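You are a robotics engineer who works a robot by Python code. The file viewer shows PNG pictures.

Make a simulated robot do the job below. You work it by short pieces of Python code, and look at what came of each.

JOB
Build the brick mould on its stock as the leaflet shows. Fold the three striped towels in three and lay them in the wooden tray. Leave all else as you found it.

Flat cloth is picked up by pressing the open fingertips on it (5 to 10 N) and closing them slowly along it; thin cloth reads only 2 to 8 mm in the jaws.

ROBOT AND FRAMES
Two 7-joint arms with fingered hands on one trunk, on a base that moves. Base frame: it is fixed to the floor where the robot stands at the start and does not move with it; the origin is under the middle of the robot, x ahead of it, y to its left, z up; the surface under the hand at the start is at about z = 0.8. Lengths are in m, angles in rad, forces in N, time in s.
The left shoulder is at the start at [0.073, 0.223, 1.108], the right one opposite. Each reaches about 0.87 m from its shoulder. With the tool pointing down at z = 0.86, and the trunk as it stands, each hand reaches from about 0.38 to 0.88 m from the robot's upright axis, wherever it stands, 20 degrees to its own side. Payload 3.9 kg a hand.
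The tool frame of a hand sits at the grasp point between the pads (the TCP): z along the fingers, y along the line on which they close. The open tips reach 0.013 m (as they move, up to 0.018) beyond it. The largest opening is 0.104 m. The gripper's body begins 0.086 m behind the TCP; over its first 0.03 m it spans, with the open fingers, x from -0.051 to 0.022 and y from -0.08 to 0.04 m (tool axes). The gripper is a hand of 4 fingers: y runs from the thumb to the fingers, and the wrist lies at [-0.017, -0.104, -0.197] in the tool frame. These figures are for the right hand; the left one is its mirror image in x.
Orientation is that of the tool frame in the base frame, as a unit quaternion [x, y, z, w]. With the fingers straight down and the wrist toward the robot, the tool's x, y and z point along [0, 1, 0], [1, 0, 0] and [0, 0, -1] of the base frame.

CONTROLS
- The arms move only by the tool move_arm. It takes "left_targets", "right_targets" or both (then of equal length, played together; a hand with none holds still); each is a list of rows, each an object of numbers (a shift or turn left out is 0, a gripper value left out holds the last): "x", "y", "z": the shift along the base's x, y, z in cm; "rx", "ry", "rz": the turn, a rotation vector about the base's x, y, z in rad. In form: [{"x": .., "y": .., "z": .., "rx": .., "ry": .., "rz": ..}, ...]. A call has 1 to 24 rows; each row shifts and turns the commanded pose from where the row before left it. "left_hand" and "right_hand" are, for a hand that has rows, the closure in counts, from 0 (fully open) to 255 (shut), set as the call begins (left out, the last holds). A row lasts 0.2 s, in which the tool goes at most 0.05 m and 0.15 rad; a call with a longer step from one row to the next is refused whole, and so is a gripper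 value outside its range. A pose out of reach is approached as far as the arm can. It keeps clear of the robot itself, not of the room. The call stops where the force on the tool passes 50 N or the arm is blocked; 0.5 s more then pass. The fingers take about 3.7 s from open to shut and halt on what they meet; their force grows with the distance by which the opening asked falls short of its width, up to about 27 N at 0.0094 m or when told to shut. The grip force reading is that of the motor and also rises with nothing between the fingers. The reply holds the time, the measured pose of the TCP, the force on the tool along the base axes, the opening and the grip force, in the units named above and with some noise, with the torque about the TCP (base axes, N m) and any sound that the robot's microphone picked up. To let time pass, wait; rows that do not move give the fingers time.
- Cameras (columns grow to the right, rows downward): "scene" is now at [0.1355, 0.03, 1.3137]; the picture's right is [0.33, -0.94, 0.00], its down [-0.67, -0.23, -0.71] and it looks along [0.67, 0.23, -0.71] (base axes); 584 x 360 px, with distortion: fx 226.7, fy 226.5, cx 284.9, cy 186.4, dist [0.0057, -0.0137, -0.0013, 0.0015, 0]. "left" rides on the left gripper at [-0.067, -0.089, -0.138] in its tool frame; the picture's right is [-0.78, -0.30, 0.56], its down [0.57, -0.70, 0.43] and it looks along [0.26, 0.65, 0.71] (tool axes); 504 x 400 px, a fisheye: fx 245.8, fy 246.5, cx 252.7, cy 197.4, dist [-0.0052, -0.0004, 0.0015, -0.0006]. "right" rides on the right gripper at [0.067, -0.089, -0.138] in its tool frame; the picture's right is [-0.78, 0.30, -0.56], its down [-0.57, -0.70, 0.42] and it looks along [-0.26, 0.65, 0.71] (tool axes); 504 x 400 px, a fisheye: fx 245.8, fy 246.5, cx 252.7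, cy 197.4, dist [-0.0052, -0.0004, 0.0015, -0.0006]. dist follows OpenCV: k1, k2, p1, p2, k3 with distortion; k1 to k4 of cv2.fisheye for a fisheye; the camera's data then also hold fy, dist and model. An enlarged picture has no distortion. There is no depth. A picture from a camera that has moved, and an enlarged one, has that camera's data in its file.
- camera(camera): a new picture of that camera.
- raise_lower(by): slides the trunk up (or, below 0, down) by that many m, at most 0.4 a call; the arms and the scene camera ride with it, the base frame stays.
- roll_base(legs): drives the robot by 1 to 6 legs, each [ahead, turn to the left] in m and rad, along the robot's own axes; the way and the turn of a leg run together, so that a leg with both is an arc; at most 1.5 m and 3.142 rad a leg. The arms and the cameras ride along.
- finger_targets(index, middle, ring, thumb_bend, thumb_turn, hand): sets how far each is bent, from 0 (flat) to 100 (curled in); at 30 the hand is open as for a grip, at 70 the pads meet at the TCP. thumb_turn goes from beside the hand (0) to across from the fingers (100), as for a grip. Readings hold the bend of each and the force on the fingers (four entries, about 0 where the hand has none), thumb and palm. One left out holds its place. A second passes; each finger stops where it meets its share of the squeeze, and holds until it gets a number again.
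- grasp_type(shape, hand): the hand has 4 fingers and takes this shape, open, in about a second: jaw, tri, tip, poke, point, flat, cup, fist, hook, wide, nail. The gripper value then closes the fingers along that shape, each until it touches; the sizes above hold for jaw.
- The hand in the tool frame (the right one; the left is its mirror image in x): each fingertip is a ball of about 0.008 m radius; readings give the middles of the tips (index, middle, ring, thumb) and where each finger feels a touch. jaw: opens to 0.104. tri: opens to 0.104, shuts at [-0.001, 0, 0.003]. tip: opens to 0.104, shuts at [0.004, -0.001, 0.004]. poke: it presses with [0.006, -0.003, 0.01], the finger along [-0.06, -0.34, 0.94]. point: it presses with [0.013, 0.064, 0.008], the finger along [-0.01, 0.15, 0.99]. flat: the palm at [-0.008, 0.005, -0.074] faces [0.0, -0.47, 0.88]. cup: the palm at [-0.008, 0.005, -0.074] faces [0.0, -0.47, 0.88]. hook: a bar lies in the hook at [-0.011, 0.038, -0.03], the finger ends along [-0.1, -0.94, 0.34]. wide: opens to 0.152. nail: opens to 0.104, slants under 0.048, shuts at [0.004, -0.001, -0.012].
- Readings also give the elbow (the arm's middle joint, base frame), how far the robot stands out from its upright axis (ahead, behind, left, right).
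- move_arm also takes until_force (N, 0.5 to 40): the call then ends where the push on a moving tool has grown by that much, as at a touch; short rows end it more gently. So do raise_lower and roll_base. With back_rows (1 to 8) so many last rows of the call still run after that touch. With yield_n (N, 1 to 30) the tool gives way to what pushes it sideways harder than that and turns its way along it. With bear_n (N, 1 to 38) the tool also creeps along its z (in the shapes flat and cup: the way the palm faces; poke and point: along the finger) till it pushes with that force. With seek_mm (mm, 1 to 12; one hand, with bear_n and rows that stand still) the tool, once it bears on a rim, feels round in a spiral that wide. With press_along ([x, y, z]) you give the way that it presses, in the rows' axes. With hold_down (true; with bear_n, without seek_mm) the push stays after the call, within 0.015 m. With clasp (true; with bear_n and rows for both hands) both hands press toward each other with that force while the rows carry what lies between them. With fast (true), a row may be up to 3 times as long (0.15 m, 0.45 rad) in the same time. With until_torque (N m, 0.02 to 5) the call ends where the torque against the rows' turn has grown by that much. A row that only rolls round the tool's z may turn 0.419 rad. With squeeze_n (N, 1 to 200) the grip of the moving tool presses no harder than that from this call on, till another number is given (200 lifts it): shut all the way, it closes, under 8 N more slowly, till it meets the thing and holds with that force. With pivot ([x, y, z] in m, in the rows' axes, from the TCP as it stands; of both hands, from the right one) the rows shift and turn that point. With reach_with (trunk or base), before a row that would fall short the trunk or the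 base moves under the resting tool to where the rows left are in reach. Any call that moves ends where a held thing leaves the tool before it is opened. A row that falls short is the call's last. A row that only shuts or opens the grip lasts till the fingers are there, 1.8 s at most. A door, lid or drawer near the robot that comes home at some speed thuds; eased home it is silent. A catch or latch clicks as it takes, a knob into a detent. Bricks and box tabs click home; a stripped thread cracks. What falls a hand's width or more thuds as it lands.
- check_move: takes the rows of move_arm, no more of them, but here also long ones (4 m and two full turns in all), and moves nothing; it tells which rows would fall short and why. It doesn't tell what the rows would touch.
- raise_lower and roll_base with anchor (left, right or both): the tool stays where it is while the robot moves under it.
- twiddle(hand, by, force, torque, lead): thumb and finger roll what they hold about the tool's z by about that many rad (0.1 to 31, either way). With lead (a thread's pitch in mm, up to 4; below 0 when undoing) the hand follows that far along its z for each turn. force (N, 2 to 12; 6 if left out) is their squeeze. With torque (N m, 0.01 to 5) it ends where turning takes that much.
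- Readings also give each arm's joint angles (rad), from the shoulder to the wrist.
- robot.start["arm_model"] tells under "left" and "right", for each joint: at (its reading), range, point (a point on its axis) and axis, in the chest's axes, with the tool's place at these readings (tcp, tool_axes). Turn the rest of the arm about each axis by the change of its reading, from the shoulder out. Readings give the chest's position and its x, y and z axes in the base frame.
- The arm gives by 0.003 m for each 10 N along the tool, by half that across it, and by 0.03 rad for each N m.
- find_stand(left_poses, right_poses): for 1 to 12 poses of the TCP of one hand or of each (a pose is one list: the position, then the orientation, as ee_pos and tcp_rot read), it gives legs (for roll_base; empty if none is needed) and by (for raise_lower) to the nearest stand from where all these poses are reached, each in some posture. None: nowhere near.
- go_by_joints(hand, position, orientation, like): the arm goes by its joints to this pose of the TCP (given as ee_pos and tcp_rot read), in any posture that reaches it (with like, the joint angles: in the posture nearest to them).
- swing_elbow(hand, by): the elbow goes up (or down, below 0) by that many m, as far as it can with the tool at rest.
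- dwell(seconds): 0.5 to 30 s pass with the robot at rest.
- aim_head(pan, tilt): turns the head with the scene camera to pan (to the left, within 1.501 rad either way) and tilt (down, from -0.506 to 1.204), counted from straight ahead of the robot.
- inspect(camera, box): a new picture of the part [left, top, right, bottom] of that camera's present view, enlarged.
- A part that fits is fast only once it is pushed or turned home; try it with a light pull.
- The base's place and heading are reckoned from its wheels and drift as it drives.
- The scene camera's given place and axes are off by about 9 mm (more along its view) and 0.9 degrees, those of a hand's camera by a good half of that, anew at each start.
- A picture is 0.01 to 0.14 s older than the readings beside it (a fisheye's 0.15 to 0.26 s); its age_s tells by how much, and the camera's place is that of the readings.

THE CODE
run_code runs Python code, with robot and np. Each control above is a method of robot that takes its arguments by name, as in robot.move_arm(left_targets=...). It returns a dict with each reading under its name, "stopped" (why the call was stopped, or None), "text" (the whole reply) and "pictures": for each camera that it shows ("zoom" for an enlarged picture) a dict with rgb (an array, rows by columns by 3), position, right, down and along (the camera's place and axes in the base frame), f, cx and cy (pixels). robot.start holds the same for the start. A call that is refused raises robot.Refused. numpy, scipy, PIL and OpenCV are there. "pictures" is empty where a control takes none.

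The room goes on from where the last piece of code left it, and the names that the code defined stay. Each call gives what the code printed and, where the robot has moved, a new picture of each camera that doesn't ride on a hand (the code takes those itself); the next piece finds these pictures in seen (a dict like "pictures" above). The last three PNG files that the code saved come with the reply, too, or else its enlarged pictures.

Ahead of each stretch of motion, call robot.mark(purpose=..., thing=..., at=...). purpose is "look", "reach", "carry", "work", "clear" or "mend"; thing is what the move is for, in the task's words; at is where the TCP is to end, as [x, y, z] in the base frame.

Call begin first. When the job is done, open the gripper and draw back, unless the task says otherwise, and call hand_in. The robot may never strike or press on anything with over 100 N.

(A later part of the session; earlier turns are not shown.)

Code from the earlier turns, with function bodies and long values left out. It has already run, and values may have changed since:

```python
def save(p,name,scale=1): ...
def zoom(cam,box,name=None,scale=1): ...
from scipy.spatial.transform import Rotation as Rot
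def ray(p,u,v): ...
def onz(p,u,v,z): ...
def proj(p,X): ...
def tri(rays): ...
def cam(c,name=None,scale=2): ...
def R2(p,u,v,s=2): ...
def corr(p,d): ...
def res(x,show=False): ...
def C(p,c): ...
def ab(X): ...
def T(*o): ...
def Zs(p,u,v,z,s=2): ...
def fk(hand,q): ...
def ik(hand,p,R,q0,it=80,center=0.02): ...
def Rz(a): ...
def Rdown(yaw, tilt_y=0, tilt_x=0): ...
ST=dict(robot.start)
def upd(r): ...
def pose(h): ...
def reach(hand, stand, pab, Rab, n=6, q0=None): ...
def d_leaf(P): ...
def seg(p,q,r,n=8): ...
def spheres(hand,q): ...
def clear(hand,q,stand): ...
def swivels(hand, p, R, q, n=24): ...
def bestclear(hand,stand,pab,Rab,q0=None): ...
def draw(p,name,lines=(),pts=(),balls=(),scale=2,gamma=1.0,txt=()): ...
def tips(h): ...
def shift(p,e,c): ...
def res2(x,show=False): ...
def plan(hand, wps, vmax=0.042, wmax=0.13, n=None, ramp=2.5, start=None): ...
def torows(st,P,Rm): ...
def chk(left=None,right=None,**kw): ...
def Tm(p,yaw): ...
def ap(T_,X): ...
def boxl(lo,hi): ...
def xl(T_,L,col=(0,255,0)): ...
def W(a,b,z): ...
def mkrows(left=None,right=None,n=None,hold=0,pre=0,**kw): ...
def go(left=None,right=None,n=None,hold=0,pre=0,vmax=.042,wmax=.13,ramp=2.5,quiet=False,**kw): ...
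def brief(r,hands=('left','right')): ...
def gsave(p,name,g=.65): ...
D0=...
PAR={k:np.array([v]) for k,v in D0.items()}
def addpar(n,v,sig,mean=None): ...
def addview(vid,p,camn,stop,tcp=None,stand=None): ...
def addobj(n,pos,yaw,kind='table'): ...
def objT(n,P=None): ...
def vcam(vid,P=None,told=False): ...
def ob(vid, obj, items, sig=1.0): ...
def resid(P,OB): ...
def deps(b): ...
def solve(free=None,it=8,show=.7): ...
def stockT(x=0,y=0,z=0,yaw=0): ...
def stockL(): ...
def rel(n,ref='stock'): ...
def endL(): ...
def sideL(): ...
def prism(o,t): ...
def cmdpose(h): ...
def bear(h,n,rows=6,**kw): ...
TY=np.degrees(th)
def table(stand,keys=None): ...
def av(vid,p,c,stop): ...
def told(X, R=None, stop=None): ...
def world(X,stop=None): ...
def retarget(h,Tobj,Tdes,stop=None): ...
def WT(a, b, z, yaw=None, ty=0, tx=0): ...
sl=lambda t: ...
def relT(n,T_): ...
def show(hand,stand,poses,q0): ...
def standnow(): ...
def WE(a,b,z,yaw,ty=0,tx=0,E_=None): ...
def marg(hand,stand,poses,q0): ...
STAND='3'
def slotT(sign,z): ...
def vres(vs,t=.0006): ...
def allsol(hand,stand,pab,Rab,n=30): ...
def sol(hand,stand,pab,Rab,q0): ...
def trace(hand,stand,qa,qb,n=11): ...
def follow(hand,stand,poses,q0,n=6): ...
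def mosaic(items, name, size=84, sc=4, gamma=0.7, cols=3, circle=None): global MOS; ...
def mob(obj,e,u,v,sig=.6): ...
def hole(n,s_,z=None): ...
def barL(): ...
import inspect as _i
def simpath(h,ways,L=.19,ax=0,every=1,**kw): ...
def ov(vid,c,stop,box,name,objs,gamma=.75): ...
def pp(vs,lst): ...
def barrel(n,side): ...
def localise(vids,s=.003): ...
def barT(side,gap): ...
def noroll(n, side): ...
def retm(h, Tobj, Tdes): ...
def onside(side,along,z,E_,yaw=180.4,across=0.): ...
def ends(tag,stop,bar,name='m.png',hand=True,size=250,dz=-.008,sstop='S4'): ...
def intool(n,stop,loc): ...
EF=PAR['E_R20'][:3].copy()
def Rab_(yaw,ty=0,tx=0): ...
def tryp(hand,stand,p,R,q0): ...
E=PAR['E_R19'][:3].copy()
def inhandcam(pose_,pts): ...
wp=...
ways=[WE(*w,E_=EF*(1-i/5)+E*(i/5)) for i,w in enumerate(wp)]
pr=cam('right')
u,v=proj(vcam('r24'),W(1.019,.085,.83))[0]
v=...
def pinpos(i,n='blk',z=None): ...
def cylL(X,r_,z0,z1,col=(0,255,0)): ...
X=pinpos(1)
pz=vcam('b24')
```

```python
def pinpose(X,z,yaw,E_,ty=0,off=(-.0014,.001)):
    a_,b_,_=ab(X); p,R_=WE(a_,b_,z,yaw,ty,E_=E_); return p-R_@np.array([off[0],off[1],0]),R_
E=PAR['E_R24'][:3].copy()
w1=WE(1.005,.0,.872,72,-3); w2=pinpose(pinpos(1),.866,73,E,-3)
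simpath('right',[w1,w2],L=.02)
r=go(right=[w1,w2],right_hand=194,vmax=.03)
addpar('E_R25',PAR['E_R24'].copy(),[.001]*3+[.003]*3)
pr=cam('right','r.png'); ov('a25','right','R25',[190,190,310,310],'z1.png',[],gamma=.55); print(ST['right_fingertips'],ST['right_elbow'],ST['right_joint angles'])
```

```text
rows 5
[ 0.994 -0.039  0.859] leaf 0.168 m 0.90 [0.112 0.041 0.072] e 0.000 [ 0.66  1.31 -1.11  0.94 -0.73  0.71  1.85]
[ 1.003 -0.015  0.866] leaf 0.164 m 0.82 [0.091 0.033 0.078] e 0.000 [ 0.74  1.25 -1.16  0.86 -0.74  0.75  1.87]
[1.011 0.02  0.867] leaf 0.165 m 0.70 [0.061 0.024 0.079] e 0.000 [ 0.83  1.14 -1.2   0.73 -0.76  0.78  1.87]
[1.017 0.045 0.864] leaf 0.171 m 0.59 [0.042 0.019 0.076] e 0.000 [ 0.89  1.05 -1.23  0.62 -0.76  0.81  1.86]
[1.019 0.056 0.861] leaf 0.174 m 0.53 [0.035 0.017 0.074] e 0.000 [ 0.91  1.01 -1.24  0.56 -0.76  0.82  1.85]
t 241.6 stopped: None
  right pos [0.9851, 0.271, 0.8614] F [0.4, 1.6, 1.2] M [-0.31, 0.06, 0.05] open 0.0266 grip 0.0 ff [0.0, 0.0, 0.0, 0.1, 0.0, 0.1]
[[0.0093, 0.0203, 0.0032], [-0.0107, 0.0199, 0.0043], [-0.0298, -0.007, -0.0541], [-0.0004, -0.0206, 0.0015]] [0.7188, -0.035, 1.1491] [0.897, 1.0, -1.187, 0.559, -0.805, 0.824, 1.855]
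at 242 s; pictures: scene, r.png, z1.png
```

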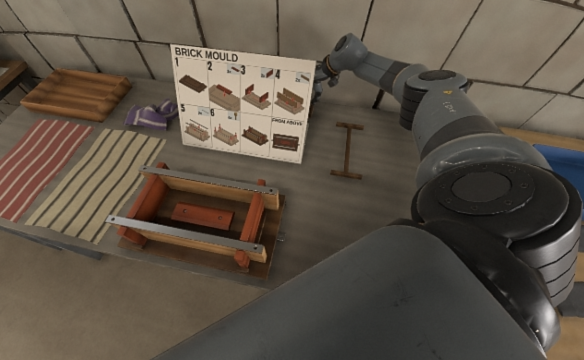

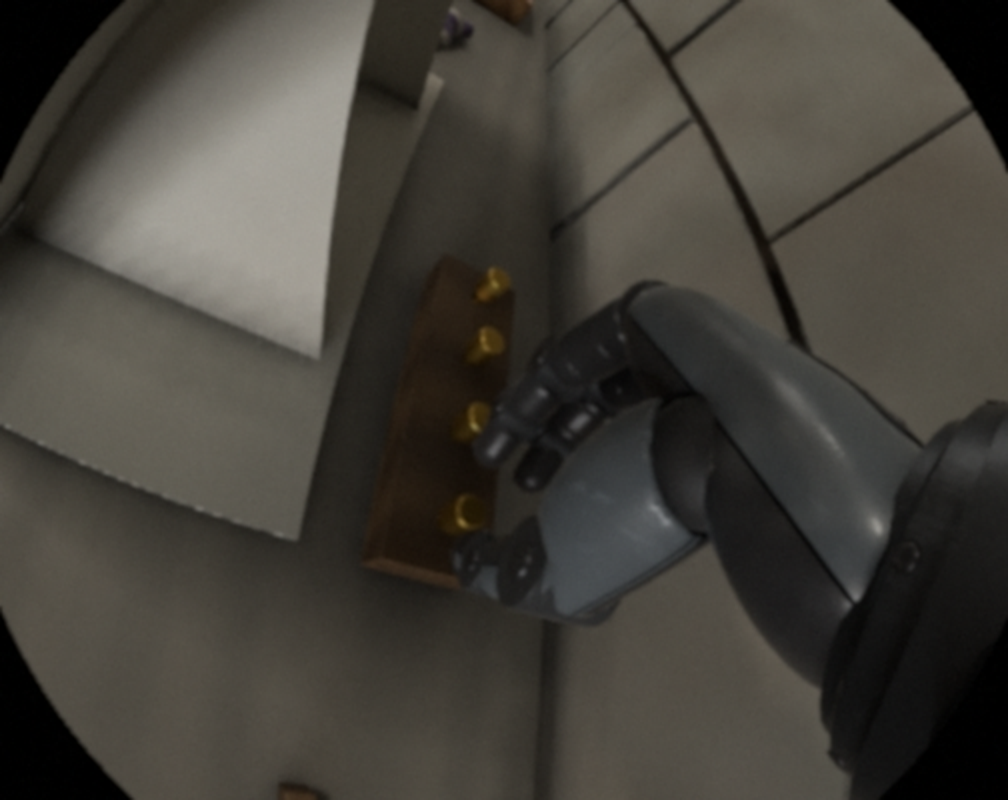

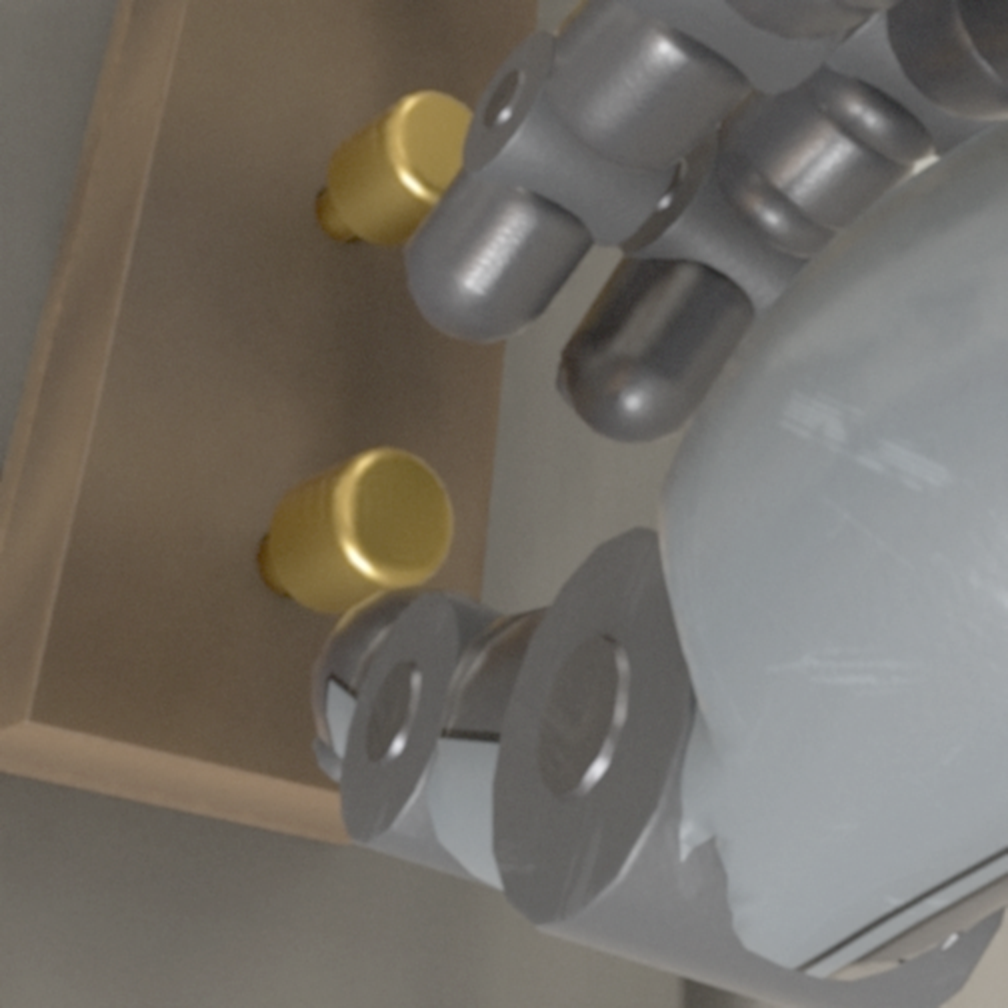

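```python
ob('a25','blk',{'-1.5*qS,0,qT':(395,516),'-qL,qW,qH':(25,721),'-qL,qW,0|-qL,-qW,0':(335,842),'-qL,-qW,qH|qL,-qW,qH':(497,430),'-qL,qW,qH|qL,qW,qH':(178,10)})
ov('b25','right','R25',[200,115,280,195],'z1.png',[],gamma=.55); pp(['b25'],[('blk',['qL,qW,qH','qL,-qW,qH','1.5*qS,0,qT','.5*qS,0,qT'])])
av('r25',pr,'right','R25'); q=vcam('r25')
for n_,uv in [('base corner',(298,540)),('gusset foot',(319,357)),('gusset2 foot',(416,107)),('base far corner',(443,80)),('table back',(548,700)),('table back',(552,240))]: print(n_,ab(Zs(q,*uv,.802)))
gsave(pr,'r.png',.5)
```

```text
b25 blk qL,qW,qH [299. 172.]
b25 blk qL,-qW,qH [728. 425.]
b25 blk 1.5*qS,0,qT [632. 341.]
b25 blk .5*qS,0,qT [586. 720.]
base corner [0.9635 0.0373 0.802 ]
gusset foot [0.9522 0.1222 0.802 ]
gusset2 foot [0.95   0.3787 0.802 ]
base far corner [0.9616 0.4571 0.802 ]
table back [ 1.0985 -0.0194  0.802 ]
table back [1.0937 0.3069 0.802 ]
at 242 s; pictures: z1.png, r.png
```

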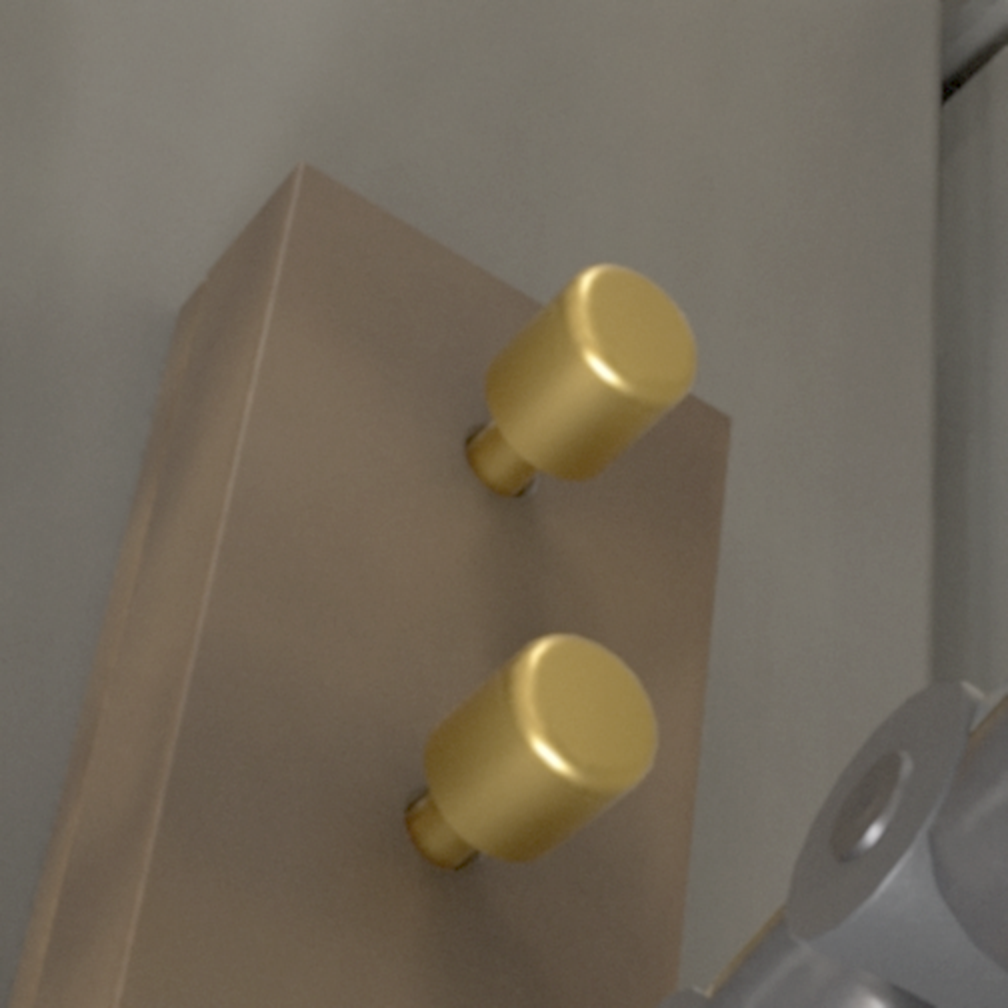

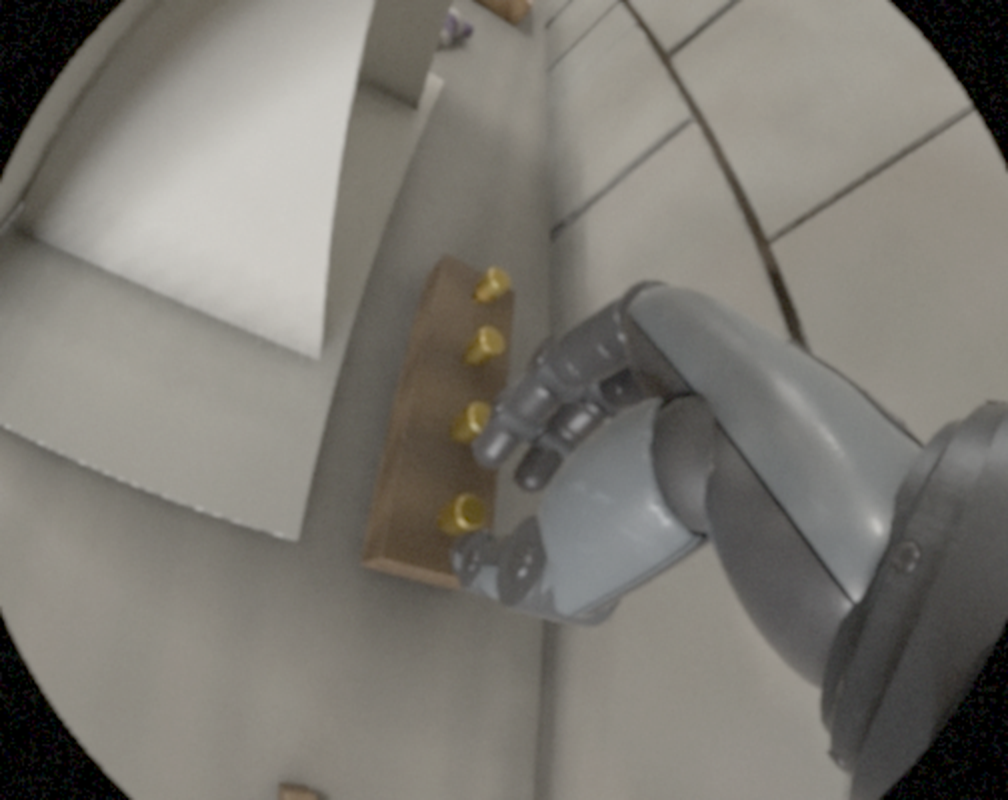

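```python
ob('b25','blk',{'qL,qW,qH':(303,163),'qL,-qW,qH':(732,419),'1.5*qS,0,qT':(636,332),'.5*qS,0,qT':(589,712),'1.5*qS,0,qH':(501,461),'.5*qS,0,qH':(443,831),'qL,qW,0':(178,320)})
solve(free=['O_blk','qL','qW','qH','qS','qT','E_R24','E_R25'],show=.4)
print({k:PAR[k].round(4) for k in('qL','qW','qH','qS','qT')},np.degrees(PAR['O_blk'][5])-TY,ab(objT('blk')[0]),PAR['E_R24'].round(4),PAR['E_R25'].round(4))
def toolpt(X,stop,h='right'):
    x,Rc=pose(h); Xw=world(x,stop); Rw=Rz(PAR['B_'+STAND][2])@Rot.from_rotvec(PAR['E_'+stop][3:]).as_matrix()@Rc; return Rw.T@(X-Xw)
for i in(1,2): print(toolpt(pinpos(i),'R25').round(4))
draw(vcam('a25'),'z1.png',balls=[(world(pose('right')[0],'R25')+Rz(PAR['B_3'][2])@Rot.from_rotvec(PAR['E_R25'][3:]).as_matrix()@pose('right')[1]@np.array(f),.008) for f in ST['right_fingertips']],gamma=.55)
```

```text
n 29 rms mm 0.22 [('c24', 'blk', '-qL,qW,0', np.float64(0.4)), ('a25', 'blk', '-qL,qW,qH|qL,qW,qH', np.float64(0.5)), ('b25', 'blk', 'qL,qW,0', np.float64(0.5))]
{'qL': array([0.0844]), 'qW': array([0.0247]), 'qH': array([0.0244]), 'qS': array([0.0419]), 'qT': array([0.0457])} 88.37427767185532 [1.0199 0.1181 0.8   ] [-0.0028 -0.0028  0.0055 -0.0007  0.0093 -0.0024] [-0.0018 -0.0016  0.0043 -0.0009  0.0084  0.0006]
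[-0.0004  0.001   0.0201]
[0.0107 0.0414 0.0197]
at 242 s; pictures: z1.png
```

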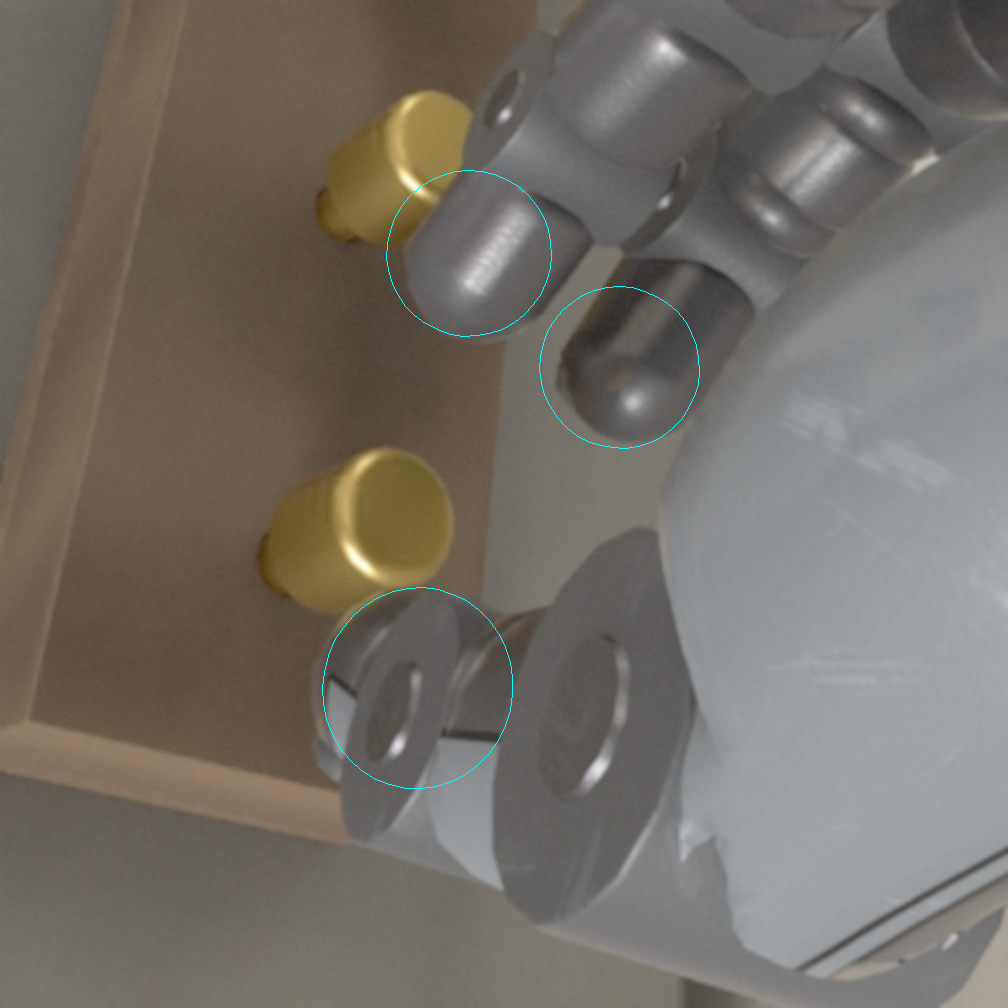

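```python
E=PAR['E_R25'][:3].copy()
r=go(right=[pinpose(pinpos(1),.8443,73,E,-3)],n=4,right_hand=202,hold=1)
r=upd(robot.move_arm(right_targets=[dict(x=0.)],right_hand=255,squeeze_n=12)); brief(r,['right']); print(ST['right_fingertips'])
P1=pinpos(1).copy(); Bv=W(0,1,0)-W(0,0,0)
robot.mark(purpose='work',thing='slide the pin block out from behind the leaflet',at=[float(v) for v in pinpose(P1-.16*Bv,.8443,73,E,-3)[0]])
r=go(right=[pinpose(P1-.012*Bv,.8443,73,E,-3)],n=3,until_force=4)
ov('a26','right','R25',[170,180,310,320],'z1.png',[],gamma=.55); pr=cam('right'); gsave(pr,'r.png',.5)
```

```text
t 242.8 stopped: None
  right pos [0.985, 0.2707, 0.8398] F [0.6, 1.8, 1.3] M [-0.35, 0.1, 0.06] open 0.0211 grip 0.0 ff [0.0, 0.0, 0.1, 0.1, 0.0, 0.0]
t 244.3 stopped: None
  right pos [0.9849, 0.2706, 0.8398] F [0.6, 1.9, 1.4] M [-0.34, 0.09, 0.07] open 0.0056 grip 8.5 ff [5.3, 3.6, 0.0, 0.0, 7.3, 0.0]
  > right_mean force: [0.46, 1.78, 1.53]
  > right_touch: [[0.0043, 0.0071, 0.004], [-0.0058, 0.0047, 0.0029], -, [0.001, -0.0052, 0.0025]]
[[0.0082, 0.0118, 0.0041], [-0.0115, 0.0071, 0.0036], [-0.0301, -0.0072, -0.0594], [0.0003, -0.0115, 0.0016]]
t 245.3 stopped: None
  right pos [0.9872, 0.2591, 0.8399] F [0.1, 0.6, 0.0] M [0.01, 0.03, 0.01] open 0.0044 grip 8.2 ff [5.7, 3.7, 0.0, 0.0, 6.8, 0.0]
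  > right_touch: [[0.0042, 0.0073, 0.0033], [-0.0054, 0.0048, 0.004], -, [0.0015, -0.0046, 0.0032]]
at 246 s; pictures: scene, z1.png, r.png
```

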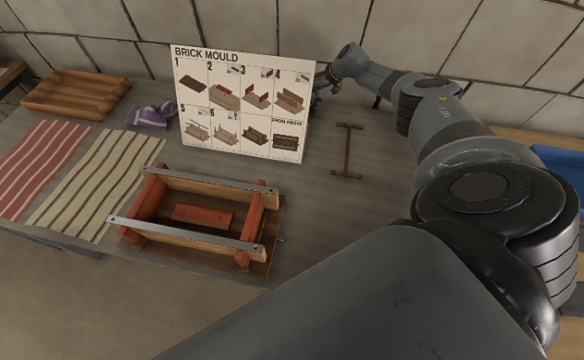

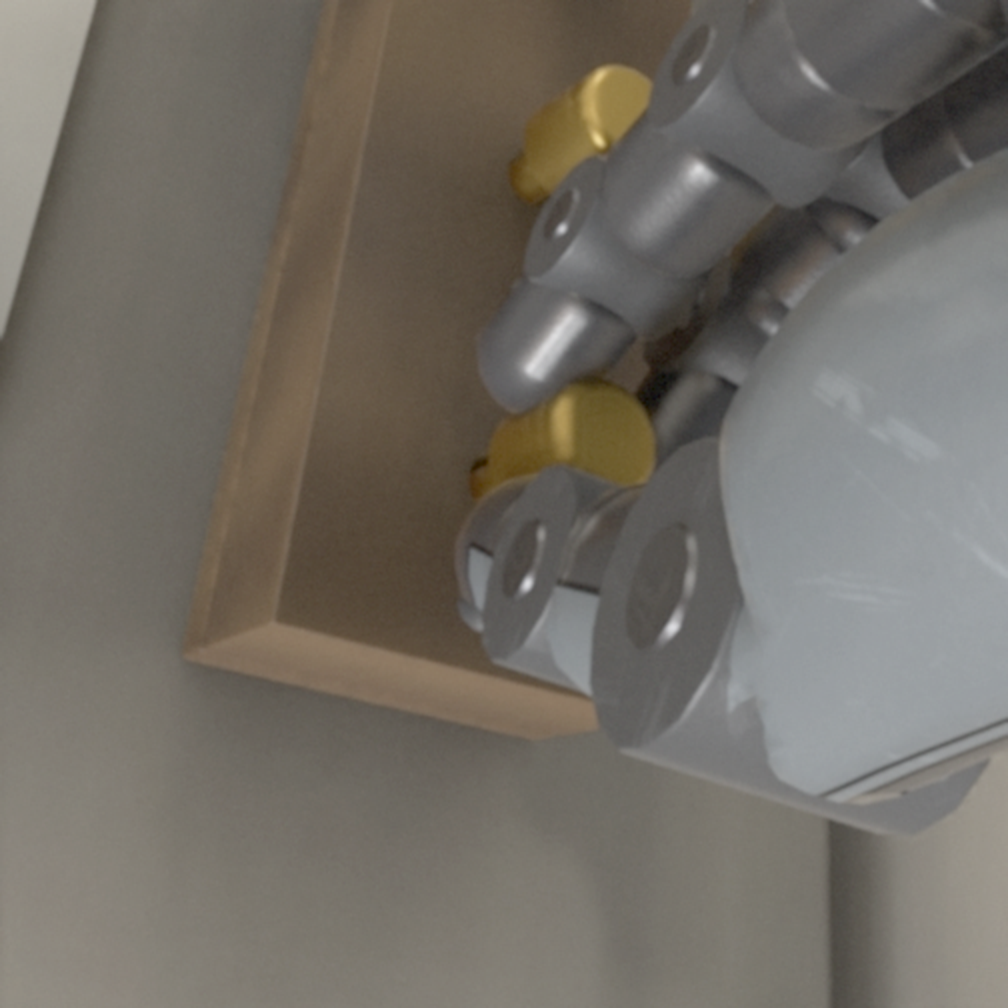

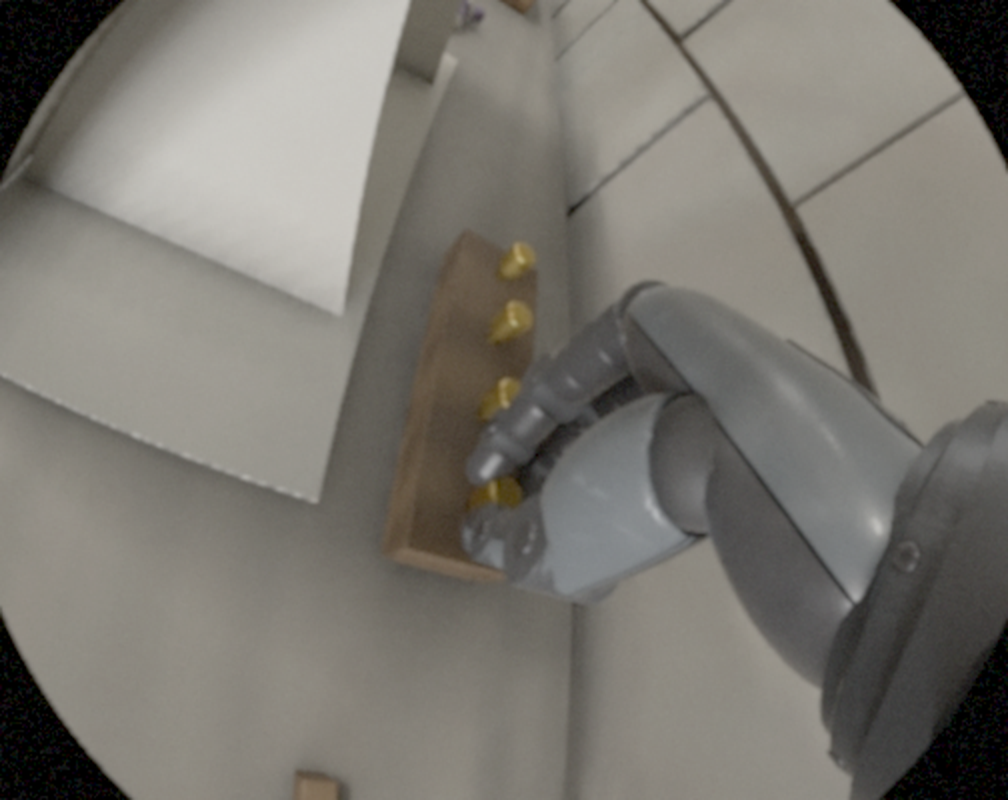

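```python
q=vcam('a26'); print('corner now',ab(Zs(q,276,623,.8244)),'was',ab(ap(objT('blk'),[-PAR['qL'][0],PAR['qW'][0],0])))
if ab(Zs(q,276,623,.8244))[1]<.028:
    r=go(right=[pinpose(P1-.165*Bv,.8443,73,E,-3)],vmax=.018,ramp=3)
    addpar('E_R27',PAR['E_R25'].copy(),[.0015]*3+[.003]*3); addobj('blk2',objT('blk')[0]-.165*Bv,TY+89,'table')
    pr=cam('right'); av('r27',pr,'right','R27'); draw(vcam('r27'),'r.png',lines=xl(objT('blk2'),boxl((-.0844,-.0247,0),(.0844,.0247,.0244))),gamma=.55)
    u,v=proj(vcam('k23r'),np.zeros(3))[0]
    ps=cam('scene'); av('s27',ps,'scene','S4'); u,v=proj(vcam('s27'),objT('blk2')[0]+[0,0,.02])[0]; ov('c27','scene','S4',[u-40,v-25,u+40,v+25],'z1.png',[],gamma=.55)
```

```text
corner now [0.9932 0.0243 0.8244] was [0.9928 0.0344 0.8   ]
t 248.3 stopped: None
  right pos [1.0204, 0.1094, 0.8397] F [-0.2, 0.7, -0.2] M [0.04, -0.01, -0.01] open 0.0048 grip 9.1 ff [6.5, 3.7, 0.1, 0.0, 7.2, 0.0]
  > right_touch: [[0.0037, 0.0067, 0.0037], [-0.0066, 0.0039, 0.004], -, [0.0012, -0.0055, 0.0034]]
at 249 s; pictures: scene, r.png, z1.png
```

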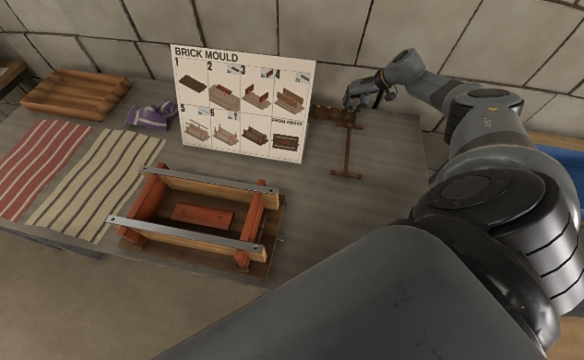

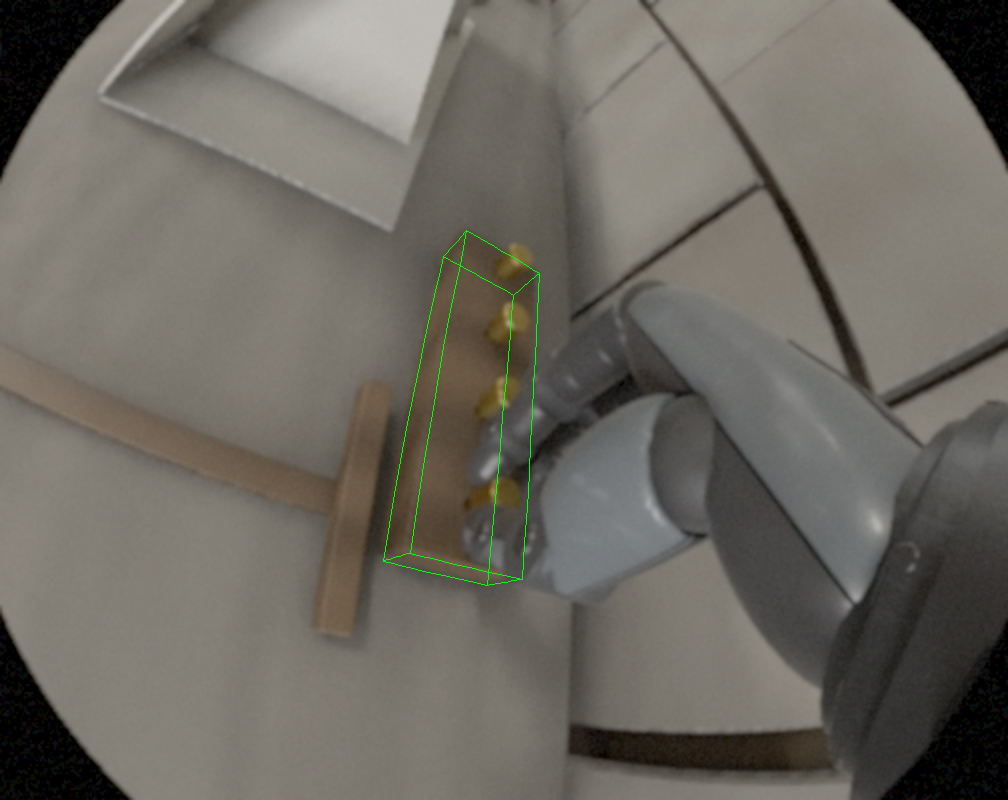

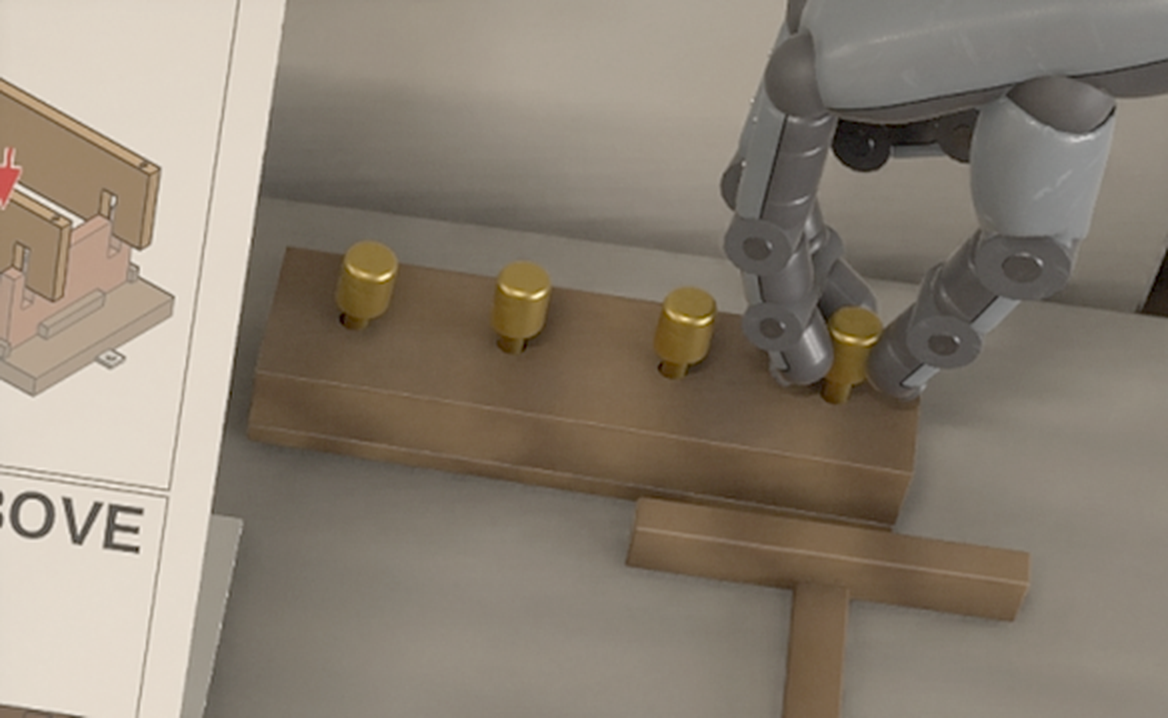

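```python
ob('c27','blk2',{'qL,-qW,qH':(287,247),'qL,qW,qH':(255,372),'qL,qW,0':(248,440),'-qL,qW,qH':(912,474),'1.5*qS,0,qT':(370,259),'.5*qS,0,qT':(523,280),'-.5*qS,0,qT':(689,305),'-1.5*qS,0,qT':(856,325)})
ov('a27','right','R27',[205,105,285,185],'z1.png',[],gamma=.55); ov('b27','right','R27',[180,215,270,305],'z2.png',[],gamma=.55)
st=standnow(); qs=np.array([.84,1.4,-1.07,1.96,-1.04,1.2,1.64])
for n,s_ in[('sB',1),('sB',-1),('sF',1),('sF',-1)]:
    X=ab(hole(n,s_)); print(n,s_,X.round(4))
    for yaw in(75,90,110,130,150,170,190):
        q,e,m,c=tryp('right',st,(X[0],X[1],.95),Rab_(yaw),qs); print('  ',yaw,'e %.3f m %.2f'%(e,m),np.round(c,3),q.round(2))
```

```text
sB 1 [0.5899 0.4351 0.9099]
   75 e 0.045 m 0.02 [0.219 0.445 0.154] [ 0.71 -0.09 -0.26  1.36 -2.84  1.37  2.98]
   90 e 0.000 m 0.03 [0.211 0.416 0.162] [ 0.88  0.16 -0.51  1.23 -2.43  1.23  2.97]
   110 e 0.000 m 0.46 [0.22  0.367 0.162] [ 1.48  0.49 -1.6   1.06 -1.06  0.68  2.54]
   130 e 0.000 m 0.76 [0.197 0.356 0.162] [ 1.35  0.36 -1.35  0.82 -1.08  0.99  2.06]
   150 e 0.000 m 0.41 [0.183 0.339 0.162] [ 1.41  0.16 -1.39  0.44 -0.91  1.28  1.59]
   170 e 0.110 m 0.02 [0.192 0.337 0.196] [ 1.65  0.01 -2.55  0.35  0.5   1.48  1.07]
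   190 e 0.405 m 0.02 [0.24  0.363 0.295] [ 1.6  -0.12 -2.55  0.06  0.86  1.83  0.83]
sB -1 [0.5918 0.0885 0.91  ]
   75 e 0.000 m 0.08 [0.192 0.442 0.082] [-0.21  0.29  0.08  2.44 -2.48  1.62  2.78]
   90 e 0.000 m 0.16 [0.2   0.415 0.162] [-0.1   0.84 -0.04  2.31 -2.04  1.32  2.84]
   110 e 0.000 m 0.28 [0.21  0.372 0.162] [ 0.87  1.66 -1.25  2.23 -1.26  0.58  2.44]
   130 e 0.000 m 0.40 [0.188 0.354 0.162] [ 0.8   1.55 -1.15  2.11 -1.09  0.81  2.01]
   150 e 0.000 m 0.52 [0.172 0.336 0.162] [ 0.86  1.43 -1.17  1.99 -1.04  1.05  1.71]
   170 e 0.000 m 0.62 [0.166 0.329 0.162] [ 1.01  1.32 -1.29  1.89 -1.02  1.25  1.45]
   190 e 0.000 m 0.61 [0.172 0.321 0.162] [ 1.18  1.23 -1.45  1.82 -1.    1.4   1.2 ]
sF 1 [0.4409 0.4349 0.9099]
   75 e 0.178 m 0.02 [0.296 0.564 0.128] [ 0.54 -0.25 -0.52  1.59 -2.84  1.45  2.98]
   90 e 0.038 m 0.02 [0.282 0.543 0.139] [ 0.62 -0.2  -0.48  1.48 -2.84  1.42  2.98]
   110 e 0.000 m 0.09 [0.231 0.449 0.162] [ 0.92  0.09 -0.74  1.31 -2.27  1.21  2.92]
   130 e 0.000 m 0.56 [0.267 0.398 0.162] [ 1.52  0.32 -1.58  1.15 -1.07  0.72  2.45]
   150 e 0.000 m 0.59 [0.268 0.421 0.162] [ 1.41  0.19 -1.41  0.92 -1.05  1.02  1.99]
   170 e 0.000 m 0.43 [0.305 0.462 0.162] [ 1.46  0.02 -1.45  0.62 -0.9   1.29  1.56]
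   190 e 0.084 m 0.02 [0.325 0.494 0.182] [ 1.68 -0.27 -2.55  0.25  0.42  1.55  1.03]
sF -1 [0.4439 0.0882 0.9101]
   75 e 0.215 m 0.02 [0.274 0.568 0.034] [-0.57  0.38 -0.36  2.49 -2.84  1.5   2.98]
   90 e 0.136 m 0.02 [0.278 0.536 0.081] [-0.43  0.4  -0.28  2.49 -2.6   1.54  2.82]
   110 e 0.037 m 0.02 [0.321 0.516 0.111] [-0.19  0.58 -0.27  2.49 -2.25  1.52  2.68]
   130 e 0.000 m 0.08 [0.314 0.359 0.162] [ 0.56  1.3  -0.89  2.43 -1.68  0.9   2.67]
   150 e 0.000 m 0.19 [0.293 0.335 0.162] [ 0.91  1.3  -1.24  2.33 -1.38  0.87  2.23]
   170 e 0.000 m 0.30 [0.273 0.326 0.162] [ 0.99  1.19 -1.29  2.22 -1.26  1.06  1.9 ]
   190 e 0.000 m 0.39 [0.26  0.319 0.162] [ 1.12  1.07 -1.4   2.12 -1.17  1.21  1.63]
at 249 s; pictures: z1.png, z2.png
```

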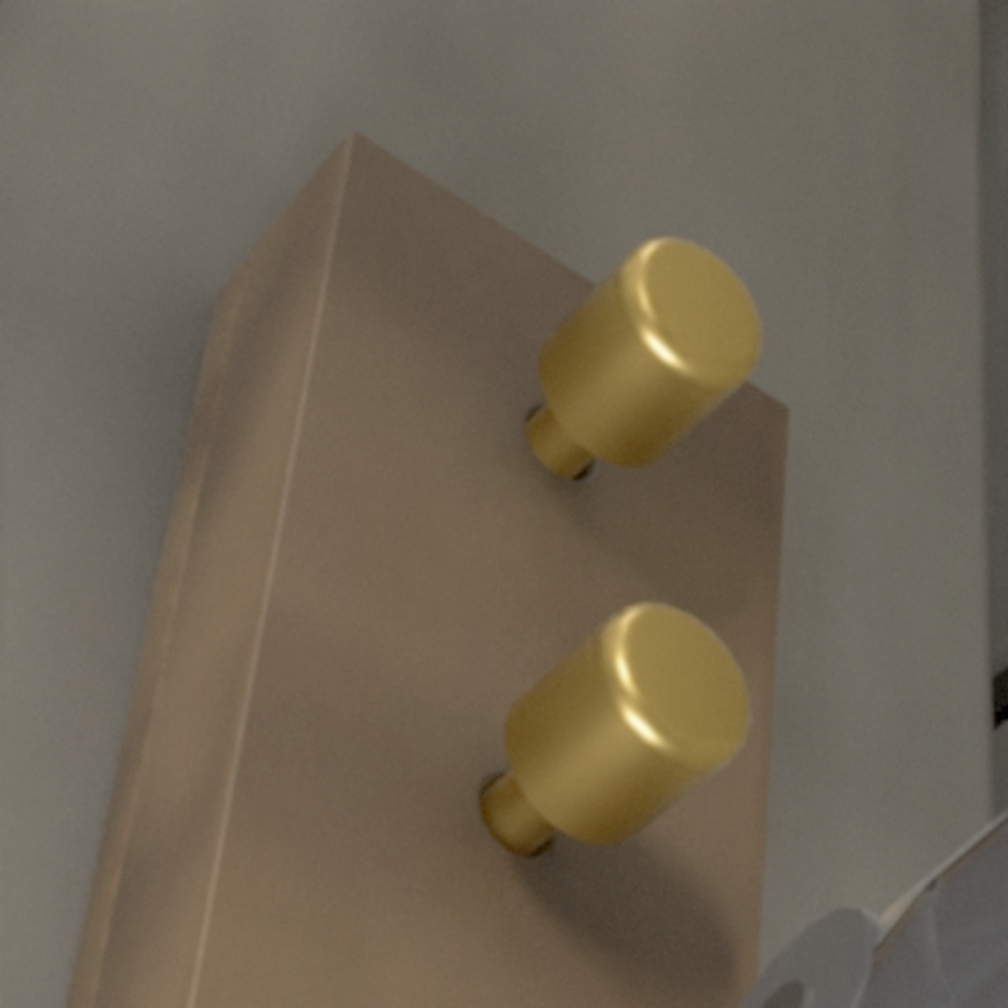

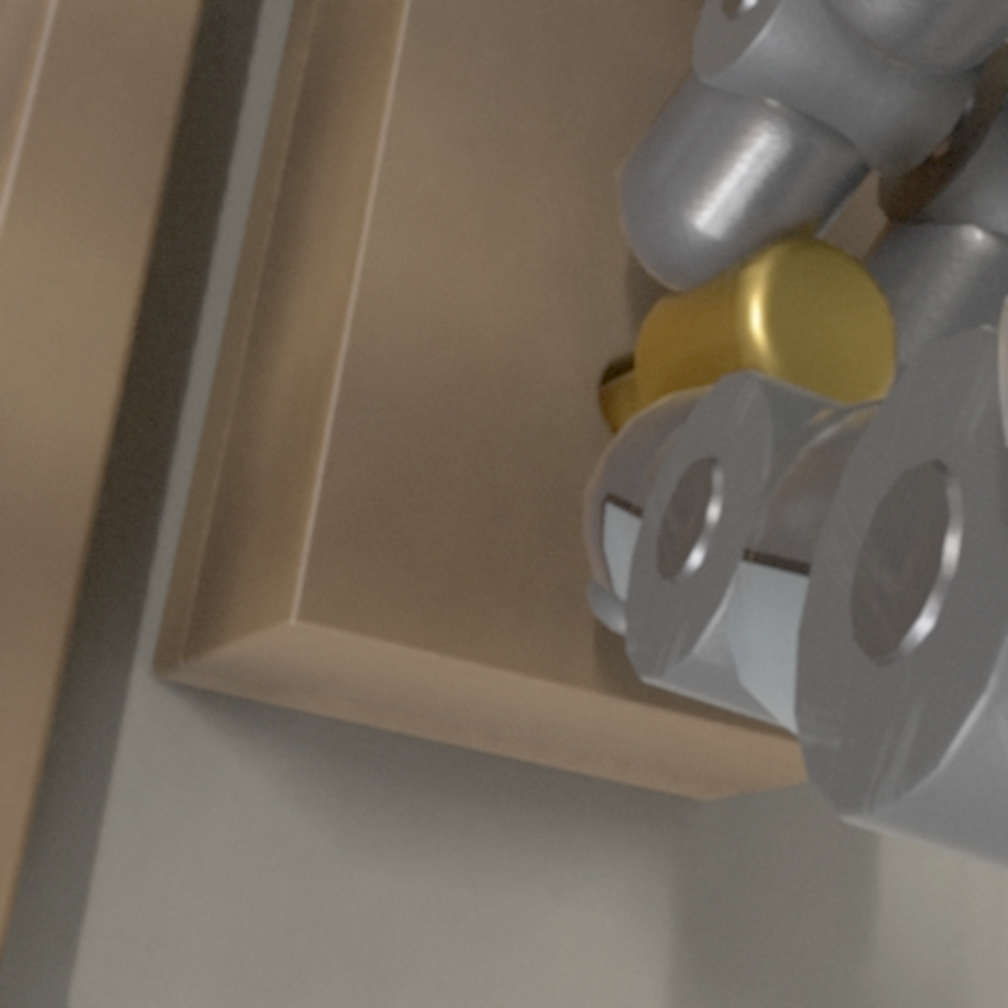

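```python
ob('a27','blk2',{'qL,qW,qH':(355,131),'qL,-qW,qH':(790,408),'1.5*qS,0,qH':(561,443),'.5*qS,0,qH':(518,815),'1.5*qS,0,qT':(700,310),'.5*qS,0,qT':(683,683),'qL,qW,0':(212,305)})
ob('b27','blk2',{'-qL,qW,qH':(294,622),'-qL,qW,0':(153,673),'-qL,-qW,0':(703,799)})
solve(free=['O_blk2','E_R27'],show=.5); print(ab(objT('blk2')[0]),np.degrees(PAR['O_blk2'][5])-TY,PAR['E_R27'].round(4))
for i in(1,2,3,4): print(ab(pinpos(i,'blk2')))
E=PAR['E_R27'][:3].copy()
w1=pinpose(pinpos(1,'blk2'),.865,70,E,-3); w2=pinpose(pinpos(2,'blk2'),.866,58,E,-2,off=(-.0018,.001)); w3=pinpose(pinpos(2,'blk2'),.8443,58,E,-2,off=(-.0018,.001))
simpath('right',[w1,w2,w3],L=.02,vmax=.02)
```

```text
n 18 rms mm 0.77 [('c27', 'blk2', 'qL,qW,0', np.float64(1.0)), ('c27', 'blk2', '1.5*qS,0,qT', np.float64(2.4)), ('c27', 'blk2', '.5*qS,0,qT', np.float64(0.7)), ('c27', 'blk2', '-.5*qS,0,qT', np.float64(0.5)), ('c27', 'blk2', '-1.5*qS,0,qT', np.float64(0.8)), ('a27', 'blk2', '1.5*qS,0,qT', np.float64(1.2))]
[ 1.017  -0.045   0.7998] 88.95338094636794 [-0.0037 -0.0018  0.0049 -0.0003  0.0083  0.0012]
[ 1.0159 -0.1078  0.8455]
[ 1.0166 -0.0659  0.8455]
[ 1.0174 -0.024   0.8455]
[1.0182 0.0179 0.8455]
rows 7
[ 1.019 -0.109  0.845] leaf 0.228 m 0.59 [0.177 0.017 0.058] e 0.000 [ 0.62  1.22 -1.04  0.63 -0.63  0.91  1.6 ]
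[ 1.018 -0.108  0.858] leaf 0.222 m 0.67 [0.172 0.017 0.07 ] e 0.000 [ 0.61  1.27 -1.05  0.7  -0.63  0.88  1.66]
[ 1.018 -0.094  0.861] leaf 0.212 m 0.76 [0.162 0.015 0.073] e 0.000 [ 0.62  1.3  -1.08  0.79 -0.65  0.78  1.79]
[ 1.018 -0.076  0.861] leaf 0.202 m 0.80 [0.138 0.013 0.073] e 0.000 [ 0.66  1.31 -1.13  0.84 -0.66  0.71  1.89]
[ 1.019 -0.065  0.857] leaf 0.198 m 0.84 [0.119 0.011 0.07 ] e 0.000 [ 0.69  1.32 -1.2   0.88 -0.67  0.64  2.  ]
[ 1.019 -0.065  0.845] leaf 0.204 m 0.82 [0.121 0.011 0.057] e 0.000 [ 0.69  1.29 -1.22  0.85 -0.63  0.62  1.96]
[ 1.019 -0.065  0.839] leaf 0.207 m 0.80 [0.121 0.011 0.052] e 0.000 [ 0.69  1.28 -1.24  0.84 -0.61  0.62  1.94]
at 249 s; pictures: none, as the robot has not moved
```

```python
robot.mark(purpose='reach',thing='brass pin (second in the block)',at=[float(v) for v in w3[0]])
r=upd(robot.move_arm(right_targets=[dict(x=0.)],right_hand=198))
r=go(right=[w1,w2,w3],vmax=.016,hold=1); print(ST['right_fingertips'])
r=upd(robot.move_arm(right_targets=[dict(x=0.)],right_hand=255,squeeze_n=14)); brief(r,['right']); print(ST['right_fingertips'])
addpar('E_R28',PAR['E_R27'].copy(),[.001]*3+[.003]*3)
u,v=proj(vcam('s27'),pinpos(2,'blk2'))[0]; ov('c28','scene','S4',[u-30,v-22,u+30,v+15],'z1.png',[],gamma=.55); ov('b28','right','R28',[205,215,285,295],'z2.png',[],gamma=.55)
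```

```text
t 252.0 stopped: None
  right pos [1.0109, 0.1529, 0.8392] F [0.6, 0.0, 0.5] M [-0.03, 0.1, 0.06] open 0.0229 grip 0.0 ff [0.0, 0.1, 0.0, 0.0, 0.0, 0.0]
[[0.0081, 0.0188, 0.0044], [-0.0111, 0.0195, 0.0035], [-0.03, -0.0069, -0.0541], [-0.0003, -0.019, 0.0031]]
t 253.5 stopped: None
  right pos [1.0106, 0.1528, 0.8391] F [-0.6, -0.1, 0.6] M [-0.01, 0.07, 0.02] open 0.0052 grip 14.1 ff [6.9, 7.0, 0.1, 0.0, 11.4, 0.0]
  > right_mean force: [0.05, 0.02, 0.67]
  > right_touch: [[0.0029, 0.0044, 0.004], [-0.0075, 0.0055, 0.0026], -, [-0.0014, -0.0064, 0.0022]]
[[0.0074, 0.0067, 0.0045], [-0.0112, 0.0096, 0.0031], [-0.0306, -0.0072, -0.0586], [0.0, -0.0106, 0.0017]]
at 253 s; pictures: scene, z1.png, z2.png
```

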